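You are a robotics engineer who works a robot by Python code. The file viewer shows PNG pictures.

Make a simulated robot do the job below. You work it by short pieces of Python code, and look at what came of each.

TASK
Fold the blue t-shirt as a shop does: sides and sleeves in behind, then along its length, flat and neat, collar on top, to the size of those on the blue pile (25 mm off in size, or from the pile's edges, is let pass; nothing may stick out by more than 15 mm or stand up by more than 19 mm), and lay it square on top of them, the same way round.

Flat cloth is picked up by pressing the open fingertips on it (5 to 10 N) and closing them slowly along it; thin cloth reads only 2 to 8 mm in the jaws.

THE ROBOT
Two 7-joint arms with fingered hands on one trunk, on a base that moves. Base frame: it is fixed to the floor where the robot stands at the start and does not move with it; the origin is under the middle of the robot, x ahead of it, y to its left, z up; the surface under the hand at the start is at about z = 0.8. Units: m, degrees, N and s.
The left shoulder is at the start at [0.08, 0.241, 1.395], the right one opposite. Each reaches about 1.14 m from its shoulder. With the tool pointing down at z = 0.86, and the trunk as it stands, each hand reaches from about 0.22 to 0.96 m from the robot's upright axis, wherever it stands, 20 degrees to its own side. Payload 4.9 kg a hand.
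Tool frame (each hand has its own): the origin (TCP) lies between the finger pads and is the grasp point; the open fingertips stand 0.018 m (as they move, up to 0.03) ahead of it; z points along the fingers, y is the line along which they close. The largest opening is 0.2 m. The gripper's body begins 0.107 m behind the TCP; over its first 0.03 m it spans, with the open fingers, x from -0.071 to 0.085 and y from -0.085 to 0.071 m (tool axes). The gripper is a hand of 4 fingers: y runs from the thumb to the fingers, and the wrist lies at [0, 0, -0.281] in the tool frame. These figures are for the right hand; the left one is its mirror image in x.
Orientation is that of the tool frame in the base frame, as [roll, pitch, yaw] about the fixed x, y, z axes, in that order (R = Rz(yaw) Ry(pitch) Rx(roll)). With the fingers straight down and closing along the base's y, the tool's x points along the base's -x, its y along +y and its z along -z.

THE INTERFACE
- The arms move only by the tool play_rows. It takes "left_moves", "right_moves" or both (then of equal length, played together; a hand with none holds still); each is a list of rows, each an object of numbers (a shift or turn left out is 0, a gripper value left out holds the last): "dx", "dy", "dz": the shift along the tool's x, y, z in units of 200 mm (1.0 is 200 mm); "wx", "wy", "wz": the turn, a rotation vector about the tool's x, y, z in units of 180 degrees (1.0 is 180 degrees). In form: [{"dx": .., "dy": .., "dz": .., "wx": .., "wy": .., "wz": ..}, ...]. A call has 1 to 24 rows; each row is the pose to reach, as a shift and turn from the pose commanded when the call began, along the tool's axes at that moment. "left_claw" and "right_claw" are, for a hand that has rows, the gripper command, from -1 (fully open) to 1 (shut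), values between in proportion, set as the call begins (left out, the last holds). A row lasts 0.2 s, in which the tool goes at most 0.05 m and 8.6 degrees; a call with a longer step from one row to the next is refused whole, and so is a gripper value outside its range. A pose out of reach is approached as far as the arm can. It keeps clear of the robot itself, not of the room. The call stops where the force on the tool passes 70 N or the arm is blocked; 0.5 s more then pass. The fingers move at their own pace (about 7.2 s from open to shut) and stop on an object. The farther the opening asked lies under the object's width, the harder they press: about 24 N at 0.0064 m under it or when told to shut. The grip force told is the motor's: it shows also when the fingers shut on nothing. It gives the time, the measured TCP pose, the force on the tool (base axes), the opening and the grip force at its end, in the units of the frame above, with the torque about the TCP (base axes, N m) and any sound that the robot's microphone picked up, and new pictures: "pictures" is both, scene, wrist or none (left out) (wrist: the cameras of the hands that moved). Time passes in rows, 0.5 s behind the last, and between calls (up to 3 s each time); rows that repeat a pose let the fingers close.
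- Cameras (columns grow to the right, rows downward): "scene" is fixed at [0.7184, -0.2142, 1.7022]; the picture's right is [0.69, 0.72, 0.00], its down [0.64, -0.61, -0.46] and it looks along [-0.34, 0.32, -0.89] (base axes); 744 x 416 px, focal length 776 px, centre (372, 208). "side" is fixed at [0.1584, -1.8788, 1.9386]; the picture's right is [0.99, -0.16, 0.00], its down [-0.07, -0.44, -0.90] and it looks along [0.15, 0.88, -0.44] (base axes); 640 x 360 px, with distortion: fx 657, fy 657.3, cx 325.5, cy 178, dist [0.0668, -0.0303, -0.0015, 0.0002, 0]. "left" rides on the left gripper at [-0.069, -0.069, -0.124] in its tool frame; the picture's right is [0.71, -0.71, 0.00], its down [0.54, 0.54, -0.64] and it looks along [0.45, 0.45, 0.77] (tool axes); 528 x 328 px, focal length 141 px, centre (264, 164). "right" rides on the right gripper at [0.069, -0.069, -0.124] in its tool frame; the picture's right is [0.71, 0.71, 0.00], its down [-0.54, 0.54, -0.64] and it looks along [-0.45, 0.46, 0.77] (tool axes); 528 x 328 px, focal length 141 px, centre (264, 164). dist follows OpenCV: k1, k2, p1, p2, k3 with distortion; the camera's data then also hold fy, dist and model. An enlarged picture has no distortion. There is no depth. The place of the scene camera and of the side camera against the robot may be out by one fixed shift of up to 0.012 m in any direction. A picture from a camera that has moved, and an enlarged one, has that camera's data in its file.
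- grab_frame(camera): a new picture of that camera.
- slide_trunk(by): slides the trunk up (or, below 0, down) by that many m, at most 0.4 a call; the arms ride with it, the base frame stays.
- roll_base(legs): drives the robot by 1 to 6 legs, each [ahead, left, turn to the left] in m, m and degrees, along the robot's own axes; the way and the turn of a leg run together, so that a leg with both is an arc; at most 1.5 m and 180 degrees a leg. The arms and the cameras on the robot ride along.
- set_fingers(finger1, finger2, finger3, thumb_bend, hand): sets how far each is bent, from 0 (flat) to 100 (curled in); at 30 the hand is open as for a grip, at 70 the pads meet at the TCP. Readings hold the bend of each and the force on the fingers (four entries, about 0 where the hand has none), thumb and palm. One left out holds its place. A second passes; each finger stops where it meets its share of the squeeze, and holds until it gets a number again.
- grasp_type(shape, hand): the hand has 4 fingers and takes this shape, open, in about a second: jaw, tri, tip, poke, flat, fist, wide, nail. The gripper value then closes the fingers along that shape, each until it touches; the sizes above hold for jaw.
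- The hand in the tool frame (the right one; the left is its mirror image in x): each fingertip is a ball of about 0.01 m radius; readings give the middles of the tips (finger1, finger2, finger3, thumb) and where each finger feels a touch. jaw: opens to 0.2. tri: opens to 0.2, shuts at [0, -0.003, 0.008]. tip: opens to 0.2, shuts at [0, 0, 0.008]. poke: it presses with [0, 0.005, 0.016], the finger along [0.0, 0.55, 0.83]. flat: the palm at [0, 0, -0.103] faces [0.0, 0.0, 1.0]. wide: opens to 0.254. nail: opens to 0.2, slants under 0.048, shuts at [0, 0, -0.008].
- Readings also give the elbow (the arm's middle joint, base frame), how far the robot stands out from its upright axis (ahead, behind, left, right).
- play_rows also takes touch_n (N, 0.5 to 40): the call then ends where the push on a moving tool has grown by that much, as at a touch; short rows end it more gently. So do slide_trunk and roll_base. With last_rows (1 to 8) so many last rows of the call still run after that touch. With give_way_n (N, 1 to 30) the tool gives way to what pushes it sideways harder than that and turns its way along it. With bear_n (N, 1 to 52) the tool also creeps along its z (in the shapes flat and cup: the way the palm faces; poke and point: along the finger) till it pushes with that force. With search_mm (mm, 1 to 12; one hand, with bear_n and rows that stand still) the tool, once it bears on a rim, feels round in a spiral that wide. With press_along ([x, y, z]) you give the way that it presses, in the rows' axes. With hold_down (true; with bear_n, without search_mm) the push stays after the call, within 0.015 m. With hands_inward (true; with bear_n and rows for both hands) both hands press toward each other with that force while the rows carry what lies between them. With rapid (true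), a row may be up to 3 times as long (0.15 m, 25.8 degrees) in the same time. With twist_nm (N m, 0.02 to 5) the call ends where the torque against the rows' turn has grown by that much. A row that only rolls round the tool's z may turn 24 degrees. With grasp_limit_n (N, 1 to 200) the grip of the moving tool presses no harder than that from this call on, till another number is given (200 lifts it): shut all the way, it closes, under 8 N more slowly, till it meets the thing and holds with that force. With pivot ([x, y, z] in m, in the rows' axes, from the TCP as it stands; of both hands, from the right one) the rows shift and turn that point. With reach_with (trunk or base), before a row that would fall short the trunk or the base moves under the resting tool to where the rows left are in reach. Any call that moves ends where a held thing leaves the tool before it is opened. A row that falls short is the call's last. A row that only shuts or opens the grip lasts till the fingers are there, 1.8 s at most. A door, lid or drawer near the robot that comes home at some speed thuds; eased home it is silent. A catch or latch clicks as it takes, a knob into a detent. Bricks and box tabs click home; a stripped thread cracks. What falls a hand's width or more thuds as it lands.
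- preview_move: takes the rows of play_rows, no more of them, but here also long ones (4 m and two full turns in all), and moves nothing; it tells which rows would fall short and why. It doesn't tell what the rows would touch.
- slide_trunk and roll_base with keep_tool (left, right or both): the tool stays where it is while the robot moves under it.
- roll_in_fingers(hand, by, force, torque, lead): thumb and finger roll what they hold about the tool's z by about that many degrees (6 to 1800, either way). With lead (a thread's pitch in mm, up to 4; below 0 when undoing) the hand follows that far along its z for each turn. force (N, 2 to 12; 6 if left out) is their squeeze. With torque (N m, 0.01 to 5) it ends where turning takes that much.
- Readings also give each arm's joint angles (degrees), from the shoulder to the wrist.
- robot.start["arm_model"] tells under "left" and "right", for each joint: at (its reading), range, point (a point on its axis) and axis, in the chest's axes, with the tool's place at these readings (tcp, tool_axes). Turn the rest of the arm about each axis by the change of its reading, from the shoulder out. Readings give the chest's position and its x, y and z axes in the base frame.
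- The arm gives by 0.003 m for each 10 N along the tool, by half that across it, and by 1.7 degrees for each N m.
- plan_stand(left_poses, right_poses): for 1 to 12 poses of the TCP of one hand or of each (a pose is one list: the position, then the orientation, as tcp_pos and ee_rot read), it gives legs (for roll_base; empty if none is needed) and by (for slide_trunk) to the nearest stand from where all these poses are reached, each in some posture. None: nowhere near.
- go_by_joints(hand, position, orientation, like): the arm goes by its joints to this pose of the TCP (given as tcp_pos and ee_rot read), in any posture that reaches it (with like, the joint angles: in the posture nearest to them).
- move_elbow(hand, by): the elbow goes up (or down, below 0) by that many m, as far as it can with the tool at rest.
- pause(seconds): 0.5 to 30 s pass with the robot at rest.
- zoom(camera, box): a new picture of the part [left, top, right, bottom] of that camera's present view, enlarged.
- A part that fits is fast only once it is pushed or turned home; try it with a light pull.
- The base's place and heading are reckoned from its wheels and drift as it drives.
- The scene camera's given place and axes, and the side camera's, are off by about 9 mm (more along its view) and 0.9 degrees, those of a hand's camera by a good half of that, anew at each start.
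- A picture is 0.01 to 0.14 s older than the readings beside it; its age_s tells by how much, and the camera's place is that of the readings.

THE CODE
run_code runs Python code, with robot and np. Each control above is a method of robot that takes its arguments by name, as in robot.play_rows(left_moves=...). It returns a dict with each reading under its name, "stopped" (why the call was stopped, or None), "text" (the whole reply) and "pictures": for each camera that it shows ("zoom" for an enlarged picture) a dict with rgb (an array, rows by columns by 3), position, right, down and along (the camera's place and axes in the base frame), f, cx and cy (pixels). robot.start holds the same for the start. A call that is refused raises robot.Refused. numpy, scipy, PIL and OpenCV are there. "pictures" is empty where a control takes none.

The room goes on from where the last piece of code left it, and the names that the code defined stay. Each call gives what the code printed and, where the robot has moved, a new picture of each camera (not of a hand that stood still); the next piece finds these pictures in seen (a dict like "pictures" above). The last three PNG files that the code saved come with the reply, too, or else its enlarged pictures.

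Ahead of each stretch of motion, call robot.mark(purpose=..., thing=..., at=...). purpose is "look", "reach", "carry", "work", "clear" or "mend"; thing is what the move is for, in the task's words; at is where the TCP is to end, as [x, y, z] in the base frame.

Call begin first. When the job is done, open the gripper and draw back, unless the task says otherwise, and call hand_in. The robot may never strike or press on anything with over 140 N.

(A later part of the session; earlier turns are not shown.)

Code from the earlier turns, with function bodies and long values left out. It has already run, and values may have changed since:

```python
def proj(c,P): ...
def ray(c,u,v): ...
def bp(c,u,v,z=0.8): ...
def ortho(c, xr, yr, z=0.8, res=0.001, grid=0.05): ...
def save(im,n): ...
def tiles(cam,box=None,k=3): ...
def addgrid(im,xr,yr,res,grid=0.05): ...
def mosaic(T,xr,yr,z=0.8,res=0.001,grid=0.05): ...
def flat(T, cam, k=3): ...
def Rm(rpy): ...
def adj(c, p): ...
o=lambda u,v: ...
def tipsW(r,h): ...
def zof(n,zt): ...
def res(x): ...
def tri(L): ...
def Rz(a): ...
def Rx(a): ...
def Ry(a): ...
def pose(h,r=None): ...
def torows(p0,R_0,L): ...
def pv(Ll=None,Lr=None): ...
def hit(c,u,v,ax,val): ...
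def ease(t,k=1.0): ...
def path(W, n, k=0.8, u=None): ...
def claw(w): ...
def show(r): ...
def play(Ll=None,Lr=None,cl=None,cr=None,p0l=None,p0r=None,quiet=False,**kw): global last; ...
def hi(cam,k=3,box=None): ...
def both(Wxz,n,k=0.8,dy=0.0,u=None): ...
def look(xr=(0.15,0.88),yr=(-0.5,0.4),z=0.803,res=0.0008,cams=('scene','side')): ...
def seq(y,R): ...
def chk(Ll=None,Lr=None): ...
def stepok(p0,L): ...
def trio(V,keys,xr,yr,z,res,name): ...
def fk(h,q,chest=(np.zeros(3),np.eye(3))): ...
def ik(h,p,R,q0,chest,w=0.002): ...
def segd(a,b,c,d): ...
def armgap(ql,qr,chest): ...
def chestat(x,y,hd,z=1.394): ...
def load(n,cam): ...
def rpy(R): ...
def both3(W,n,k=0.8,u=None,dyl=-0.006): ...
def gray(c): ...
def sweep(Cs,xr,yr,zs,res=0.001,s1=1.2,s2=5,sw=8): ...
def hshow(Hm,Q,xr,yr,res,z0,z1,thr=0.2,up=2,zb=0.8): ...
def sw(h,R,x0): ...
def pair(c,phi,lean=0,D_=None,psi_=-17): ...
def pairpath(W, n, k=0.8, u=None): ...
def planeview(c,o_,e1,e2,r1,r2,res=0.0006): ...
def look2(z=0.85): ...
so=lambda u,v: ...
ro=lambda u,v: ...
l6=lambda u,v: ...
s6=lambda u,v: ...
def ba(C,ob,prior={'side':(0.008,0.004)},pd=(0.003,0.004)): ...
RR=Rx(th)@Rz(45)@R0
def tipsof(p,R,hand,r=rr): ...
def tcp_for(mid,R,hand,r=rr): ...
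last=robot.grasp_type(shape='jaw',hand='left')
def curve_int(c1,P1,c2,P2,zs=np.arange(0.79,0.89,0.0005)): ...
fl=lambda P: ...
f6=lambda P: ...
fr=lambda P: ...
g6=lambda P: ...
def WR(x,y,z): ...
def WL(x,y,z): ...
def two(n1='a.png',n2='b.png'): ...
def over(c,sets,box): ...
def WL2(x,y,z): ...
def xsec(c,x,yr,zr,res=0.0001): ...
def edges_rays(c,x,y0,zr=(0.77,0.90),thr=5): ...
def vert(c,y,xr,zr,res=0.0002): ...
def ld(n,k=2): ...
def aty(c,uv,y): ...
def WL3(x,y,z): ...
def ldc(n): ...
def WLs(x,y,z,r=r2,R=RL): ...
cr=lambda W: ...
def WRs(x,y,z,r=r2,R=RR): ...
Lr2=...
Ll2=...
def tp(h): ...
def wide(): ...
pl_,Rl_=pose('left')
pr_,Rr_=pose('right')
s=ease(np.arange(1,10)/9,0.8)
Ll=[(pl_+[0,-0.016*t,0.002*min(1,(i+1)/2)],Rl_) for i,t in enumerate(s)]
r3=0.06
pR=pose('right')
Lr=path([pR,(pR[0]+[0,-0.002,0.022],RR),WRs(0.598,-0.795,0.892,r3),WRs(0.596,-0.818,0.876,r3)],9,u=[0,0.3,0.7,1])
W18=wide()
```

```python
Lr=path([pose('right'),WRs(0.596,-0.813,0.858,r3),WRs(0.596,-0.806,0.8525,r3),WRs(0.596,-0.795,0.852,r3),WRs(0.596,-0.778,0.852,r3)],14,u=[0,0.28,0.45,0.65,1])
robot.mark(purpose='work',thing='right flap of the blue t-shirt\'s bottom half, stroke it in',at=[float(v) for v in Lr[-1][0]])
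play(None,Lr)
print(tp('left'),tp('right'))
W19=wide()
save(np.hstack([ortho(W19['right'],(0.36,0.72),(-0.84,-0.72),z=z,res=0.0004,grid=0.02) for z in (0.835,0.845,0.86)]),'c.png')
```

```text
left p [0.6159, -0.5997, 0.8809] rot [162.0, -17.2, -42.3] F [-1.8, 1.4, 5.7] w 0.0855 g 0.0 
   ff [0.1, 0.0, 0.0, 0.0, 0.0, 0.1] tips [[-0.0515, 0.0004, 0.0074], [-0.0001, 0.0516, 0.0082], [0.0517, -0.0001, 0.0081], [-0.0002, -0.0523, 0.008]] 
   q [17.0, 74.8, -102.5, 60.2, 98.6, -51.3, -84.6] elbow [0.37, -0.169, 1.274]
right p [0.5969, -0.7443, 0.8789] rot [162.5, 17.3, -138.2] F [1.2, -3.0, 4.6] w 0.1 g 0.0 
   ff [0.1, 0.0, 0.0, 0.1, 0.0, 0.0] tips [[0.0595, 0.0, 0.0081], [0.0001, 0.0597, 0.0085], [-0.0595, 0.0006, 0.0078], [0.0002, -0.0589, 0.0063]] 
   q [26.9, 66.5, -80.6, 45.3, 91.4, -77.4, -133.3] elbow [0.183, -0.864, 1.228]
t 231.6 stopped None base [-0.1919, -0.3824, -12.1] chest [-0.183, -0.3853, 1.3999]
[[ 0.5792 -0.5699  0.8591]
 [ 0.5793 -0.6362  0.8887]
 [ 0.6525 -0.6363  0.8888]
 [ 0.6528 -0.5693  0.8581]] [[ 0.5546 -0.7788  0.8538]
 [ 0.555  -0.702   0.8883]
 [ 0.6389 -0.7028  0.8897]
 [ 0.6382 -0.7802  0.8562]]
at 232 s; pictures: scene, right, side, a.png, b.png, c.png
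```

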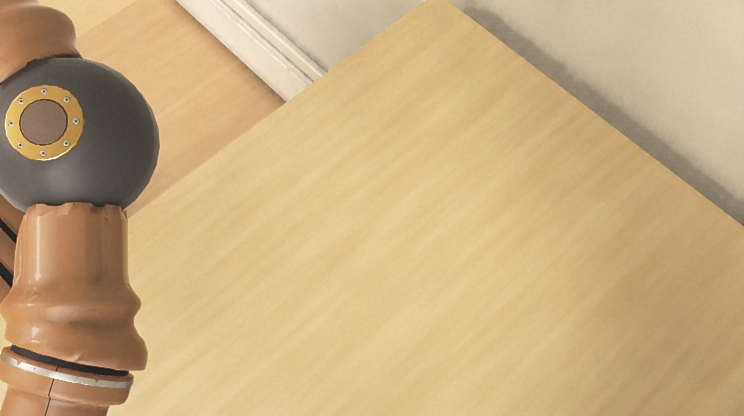

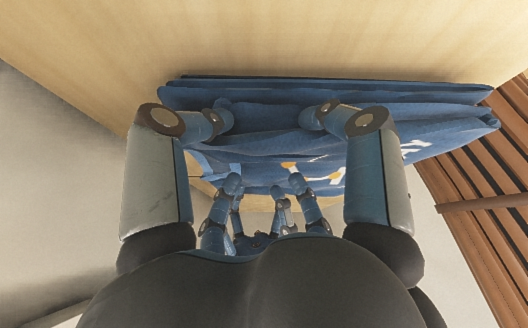

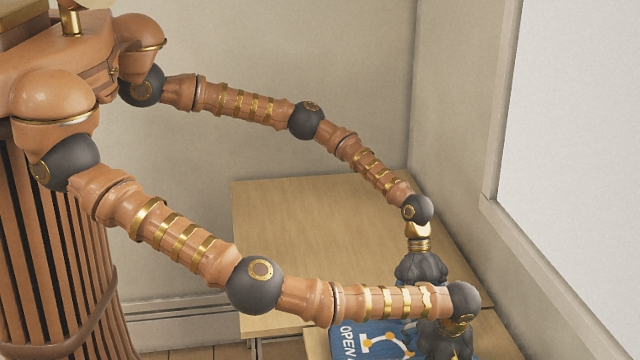

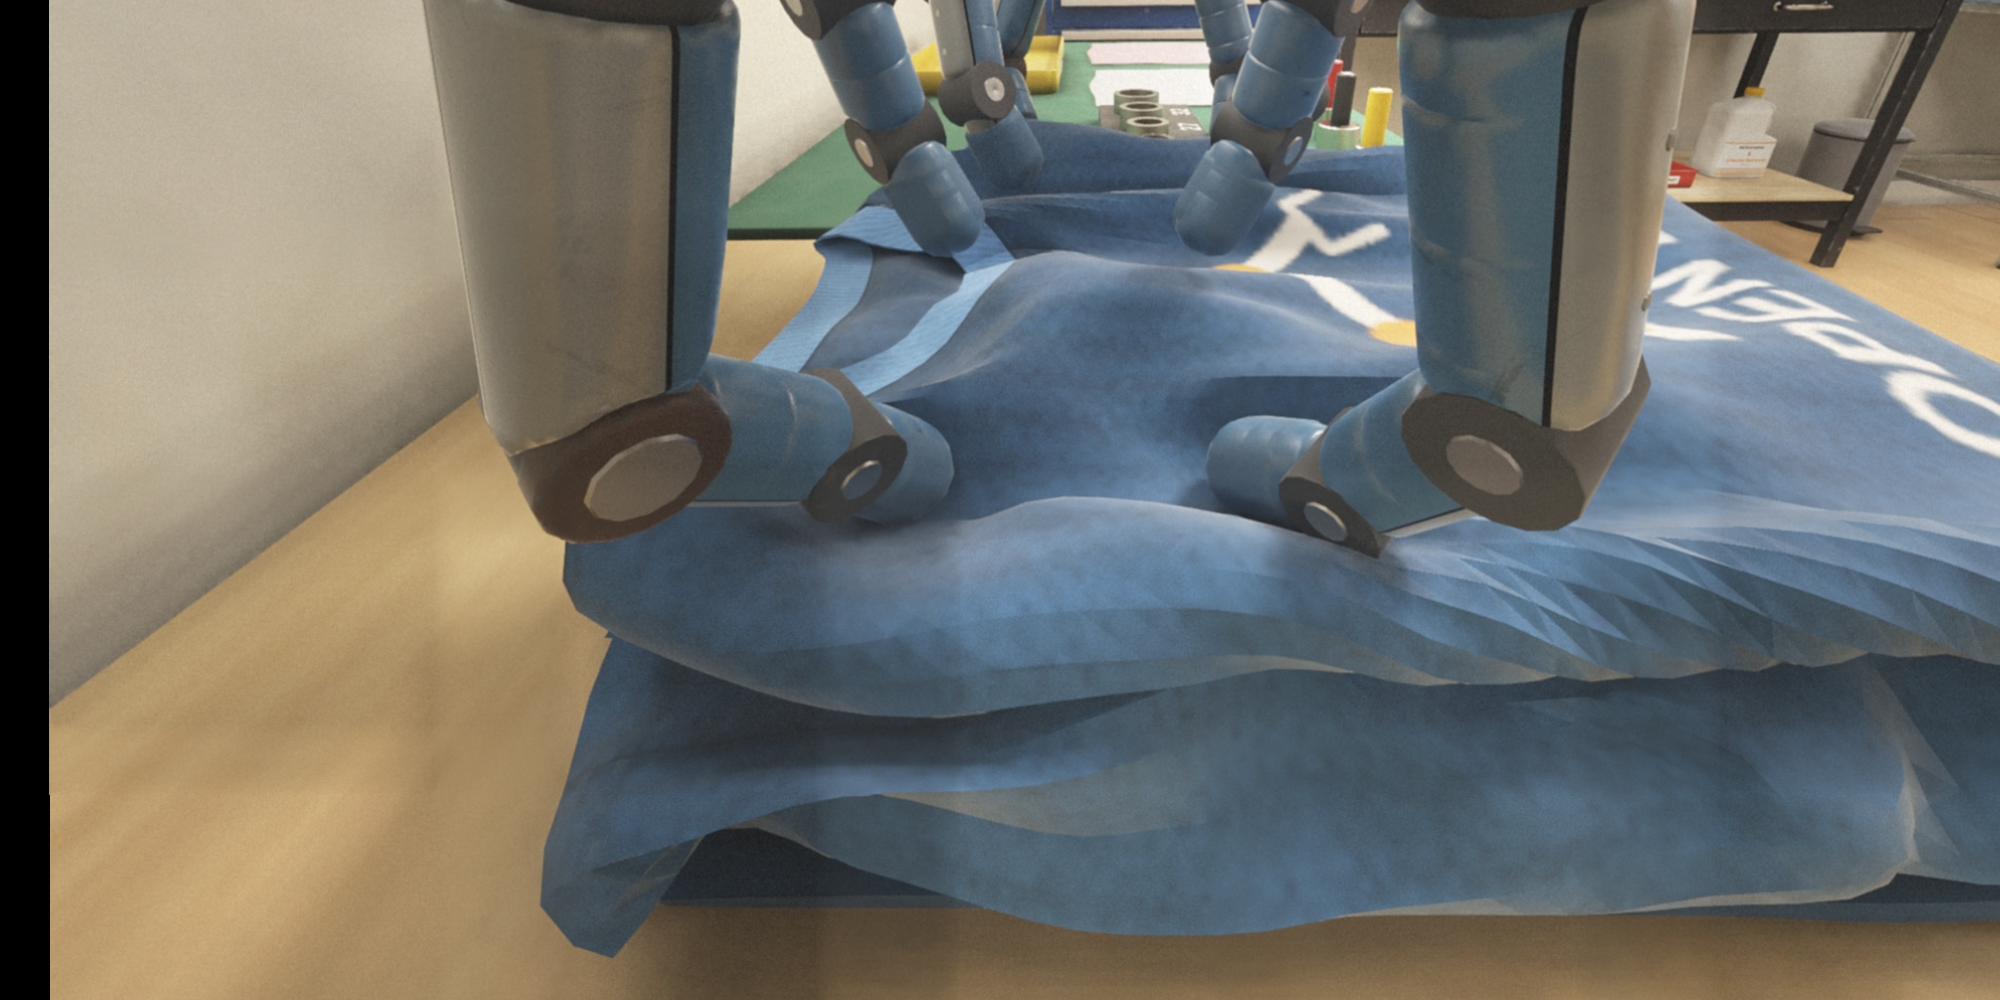

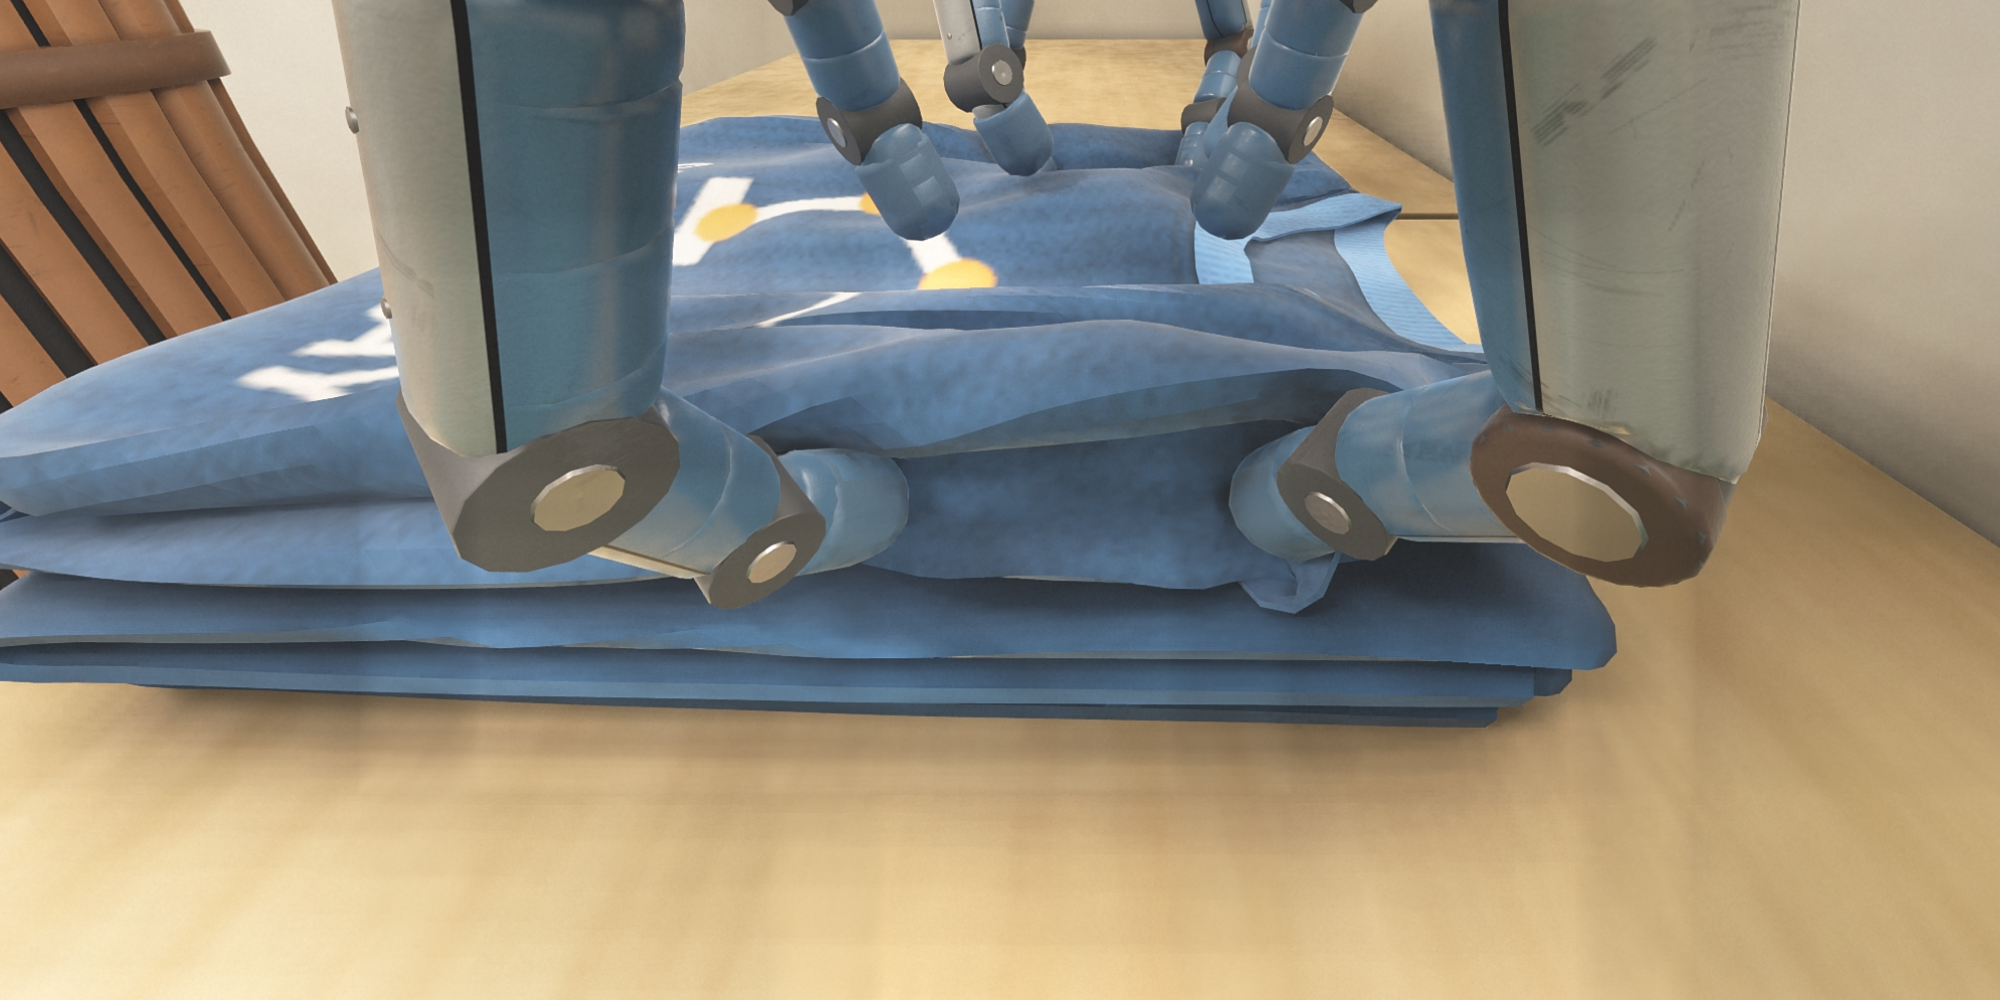

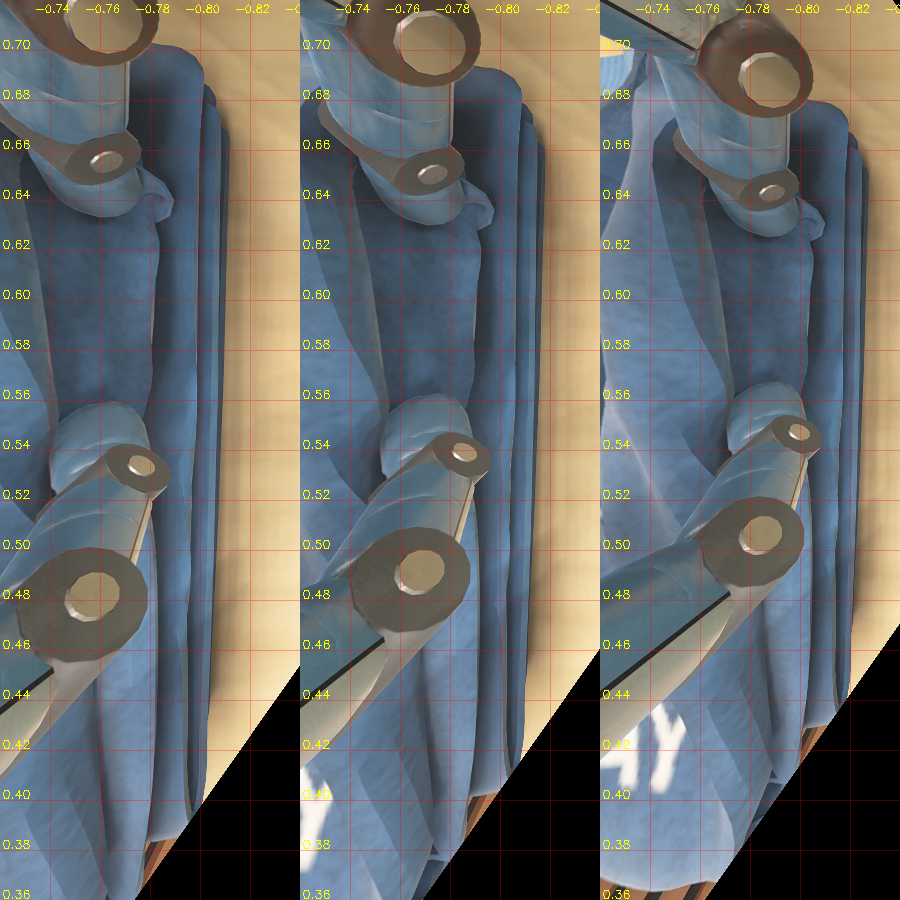

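```python
pR=pose('right')
Lr=path([pR,(pR[0]+[0,-0.002,0.009],pR[1]),(pR[0]+[0,-0.022,0.016],RR),(pR[0]+[0,-0.038,0.04],RR)],8,u=[0,0.25,0.6,1])
robot.mark(purpose='clear',thing='right flap of the blue t-shirt\'s bottom half',at=[float(v) for v in Lr[-1][0]])
play(None,Lr)
print(tp('left'),tp('right'))
W20=wide()
save(np.hstack([ortho(W20['right'],(0.36,0.72),(-0.84,-0.72),z=z,res=0.0004,grid=0.02) for z in (0.835,0.845,0.86)]),'c.png')
```

```text
left p [0.6159, -0.5998, 0.8811] rot [162.0, -17.3, -42.2] F [-2.1, 1.6, 6.3] w 0.0838 g 0.2 
   ff [0.1, 0.0, 0.1, 0.0, 0.1, 0.0] tips [[-0.0515, 0.0004, 0.0074], [-0.0001, 0.0516, 0.0082], [0.0517, -0.0001, 0.0081], [-0.0001, -0.0515, 0.0087]] 
   q [17.0, 74.9, -102.6, 60.4, 98.5, -51.2, -84.3] elbow [0.37, -0.169, 1.275]
right p [0.597, -0.7811, 0.917] rot [161.3, 17.8, -137.5] F [2.2, 1.9, -0.1] w 0.1003 g 0.0 
   ff [0.0, 0.1, 0.1, 0.1, 0.0, 0.0] tips [[0.0595, 0.0, 0.0081], [0.0001, 0.0597, 0.0085], [-0.0595, 0.0006, 0.0078], [0.0005, -0.0596, 0.0077]] 
   q [28.0, 68.7, -77.8, 42.9, 92.5, -82.3, -137.1] elbow [0.184, -0.876, 1.246]
t 233.6 stopped None base [-0.192, -0.3824, -12.1] chest [-0.1825, -0.3854, 1.3999]
[[ 0.5792 -0.5701  0.8592]
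 [ 0.5794 -0.6363  0.8888]
 [ 0.6526 -0.6363  0.8891]
 [ 0.6523 -0.5703  0.858 ]] [[ 0.5552 -0.8159  0.8915]
 [ 0.5544 -0.7398  0.9275]
 [ 0.6383 -0.7391  0.9283]
 [ 0.6391 -0.8158  0.8917]]
at 234 s; pictures: scene, right, side, a.png, b.png, c.png
```

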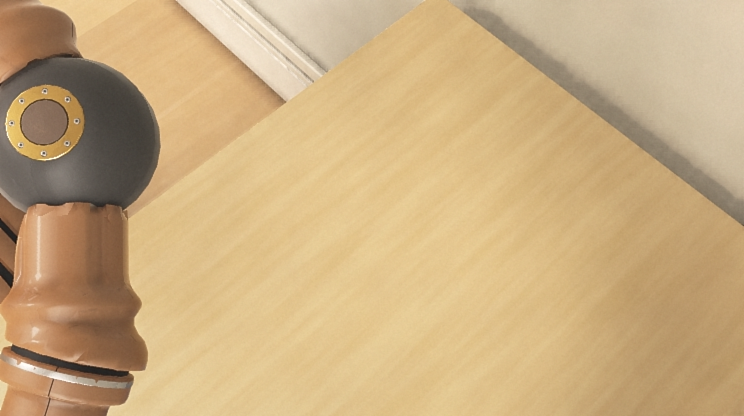

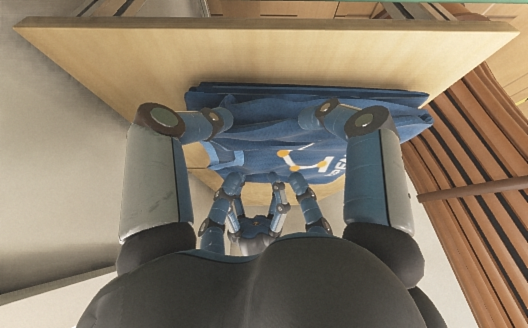

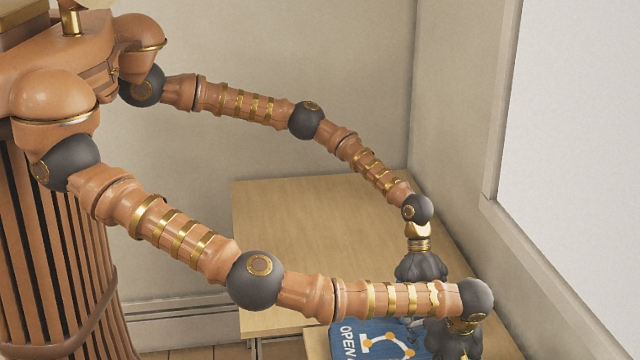

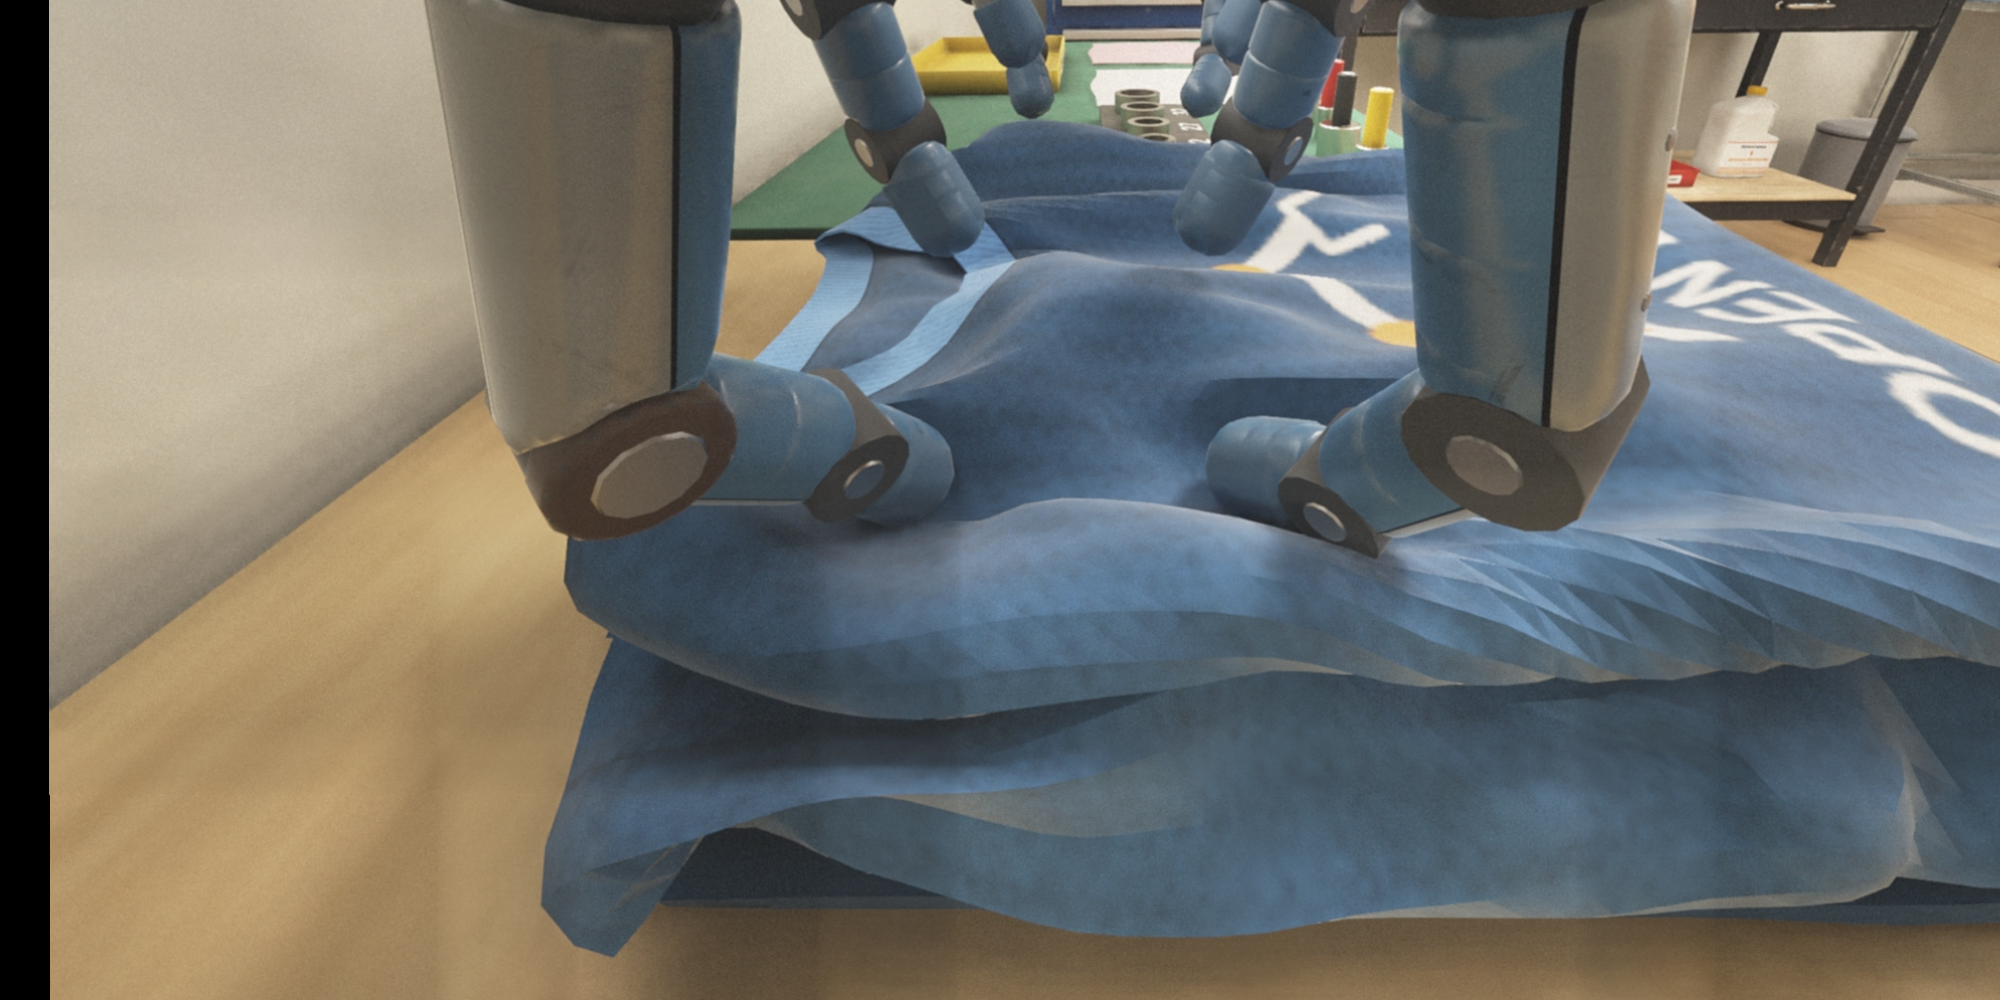

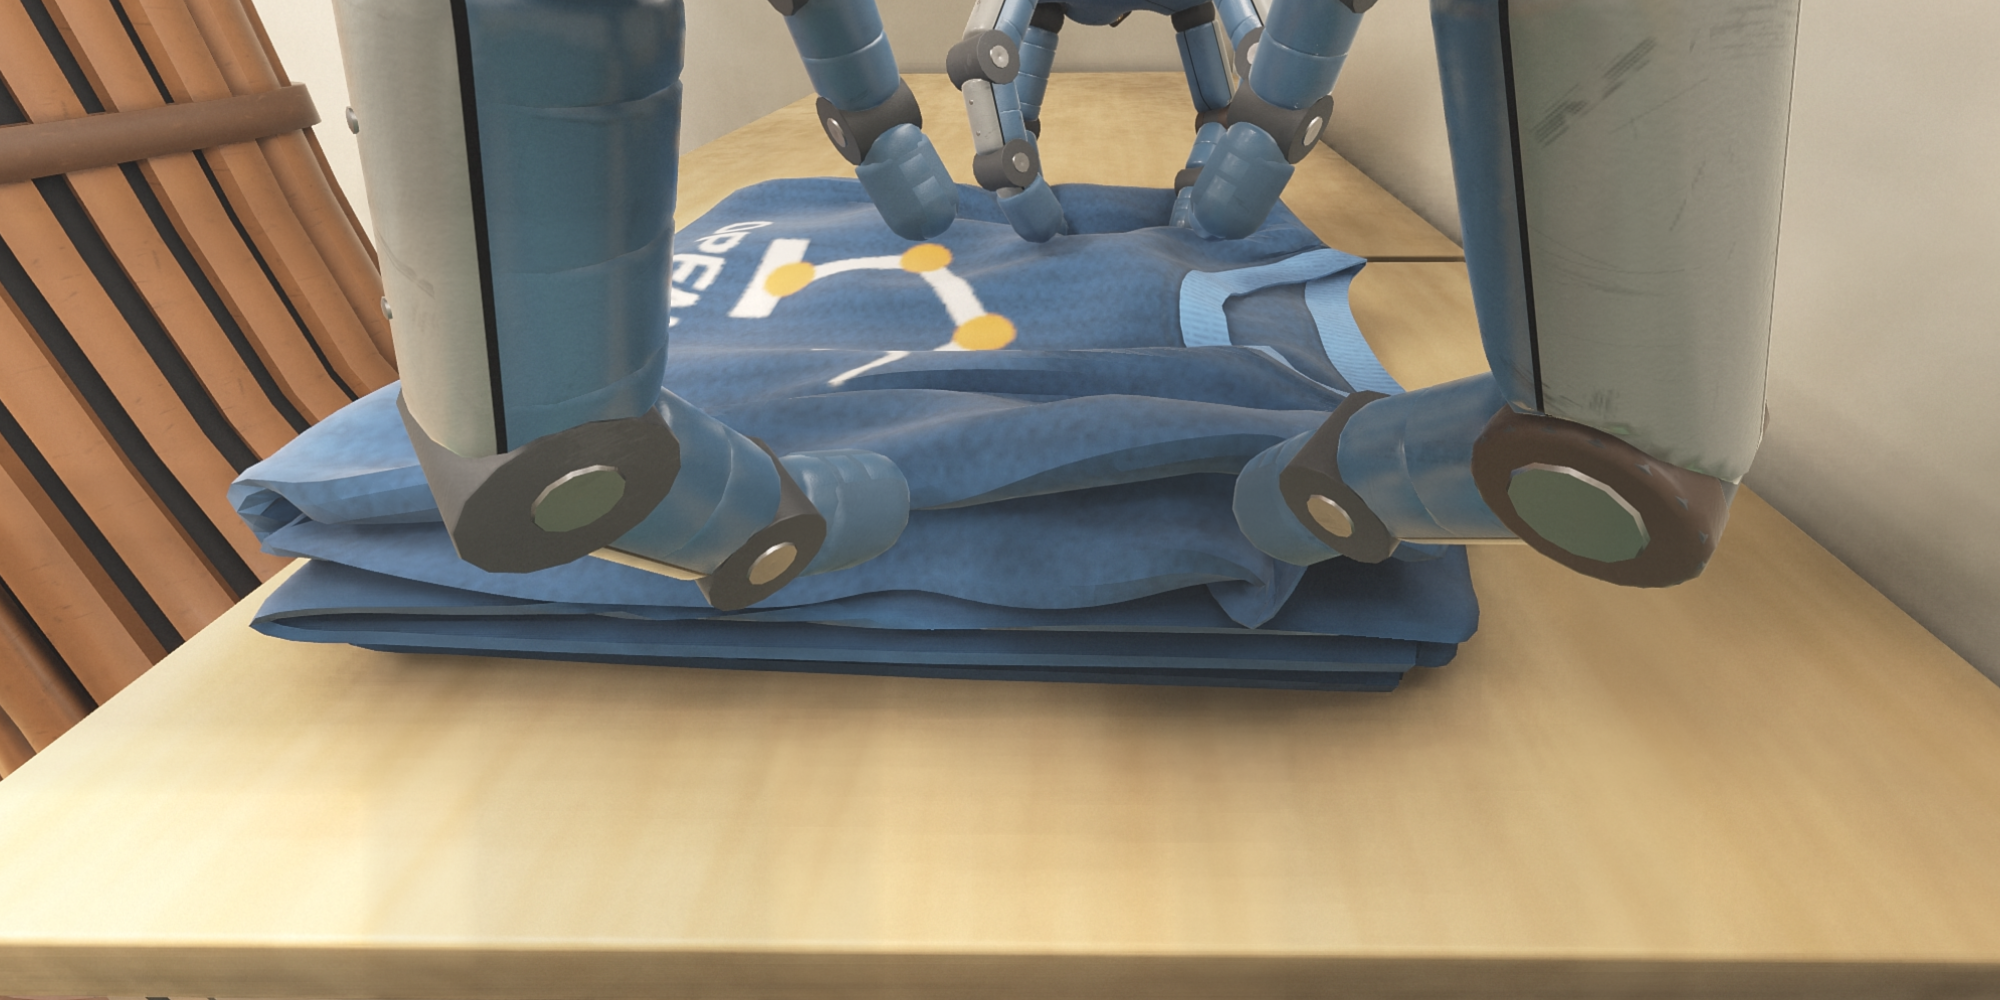

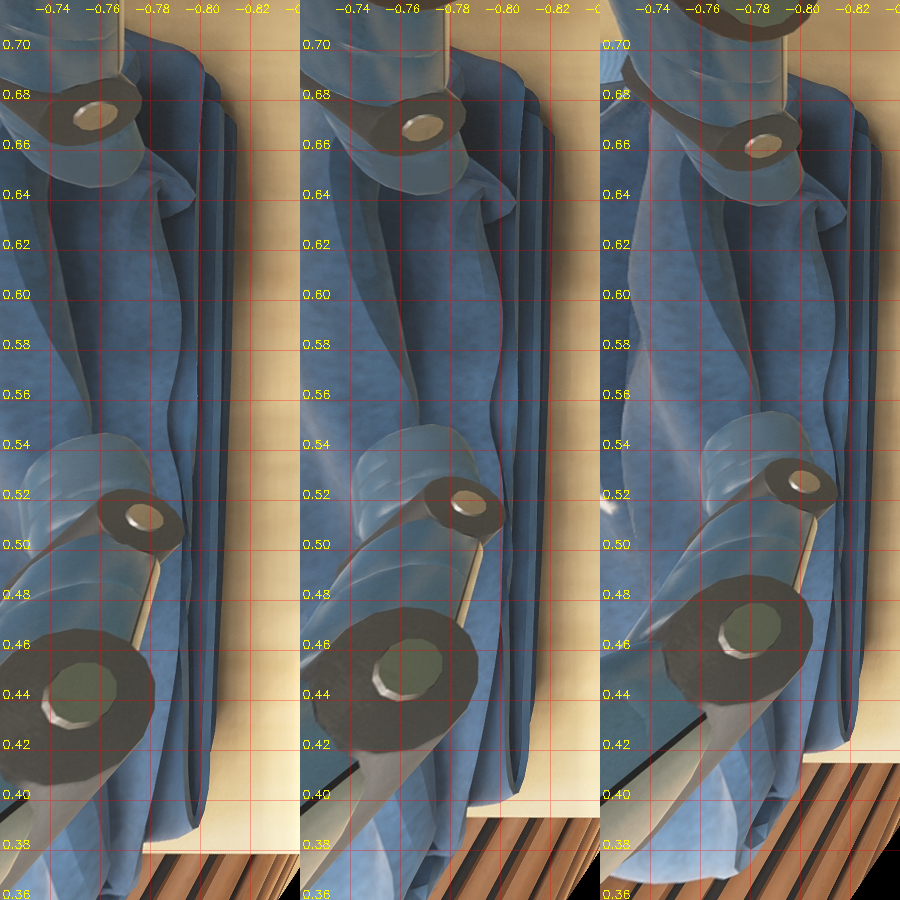

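```python
Lr=path([pose('right'),WRs(0.598,-0.78,0.905,r3),WRs(0.60,-0.761,0.888,r3),WRs(0.60,-0.76,0.8565,r3)],12,u=[0,0.35,0.6,1])
Lr+=path([Lr[-1],WRs(0.60,-0.783,0.8565,r3)],8)
robot.mark(purpose='work',thing='top of the blue t-shirt, smooth it to the right',at=[float(v) for v in Lr[-1][0]])
play(None,Lr)
print(tp('left'),tp('right'))
W21=wide()
save(np.hstack([ortho(W21['right'],(0.36,0.72),(-0.84,-0.72),z=z,res=0.0004,grid=0.02) for z in (0.835,0.845,0.86)]),'c.png')
```

```text
left p [0.6157, -0.5997, 0.8812] rot [161.9, -17.4, -42.3] F [-1.9, 0.3, 5.7] w 0.0848 g 0.0 
   ff [0.1, 0.0, 0.1, 0.0, 0.0, 0.0] tips [[-0.0515, 0.0004, 0.0074], [-0.0001, 0.0516, 0.0082], [0.0517, -0.0001, 0.0081], [-0.0005, -0.0523, 0.0078]] 
   q [17.0, 74.8, -102.5, 60.3, 98.6, -51.2, -84.5] elbow [0.37, -0.169, 1.274]
right p [0.6001, -0.7446, 0.8839] rot [161.5, 17.3, -137.8] F [-1.1, 6.8, 5.9] w 0.1003 g 0.0 
   ff [0.0, 0.0, 0.0, 0.1, 0.0, 0.0] tips [[0.0598, 0.0001, 0.0076], [0.0001, 0.0597, 0.0085], [-0.0595, 0.0006, 0.0078], [0.0005, -0.0596, 0.0077]] 
   q [25.3, 67.2, -80.0, 41.9, 92.9, -78.7, -135.5] elbow [0.191, -0.856, 1.233]
t 238.1 stopped None base [-0.192, -0.3824, -12.1] chest [-0.1833, -0.3843, 1.3995]
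[[ 0.5791 -0.57    0.8592]
 [ 0.5791 -0.6361  0.889 ]
 [ 0.6523 -0.6362  0.8893]
 [ 0.6524 -0.5692  0.8585]] [[ 0.5577 -0.7797  0.8593]
 [ 0.5578 -0.7029  0.8943]
 [ 0.6417 -0.7027  0.8947]
 [ 0.6418 -0.7797  0.8587]]
at 238 s; pictures: scene, right, side, a.png, b.png, c.png
```

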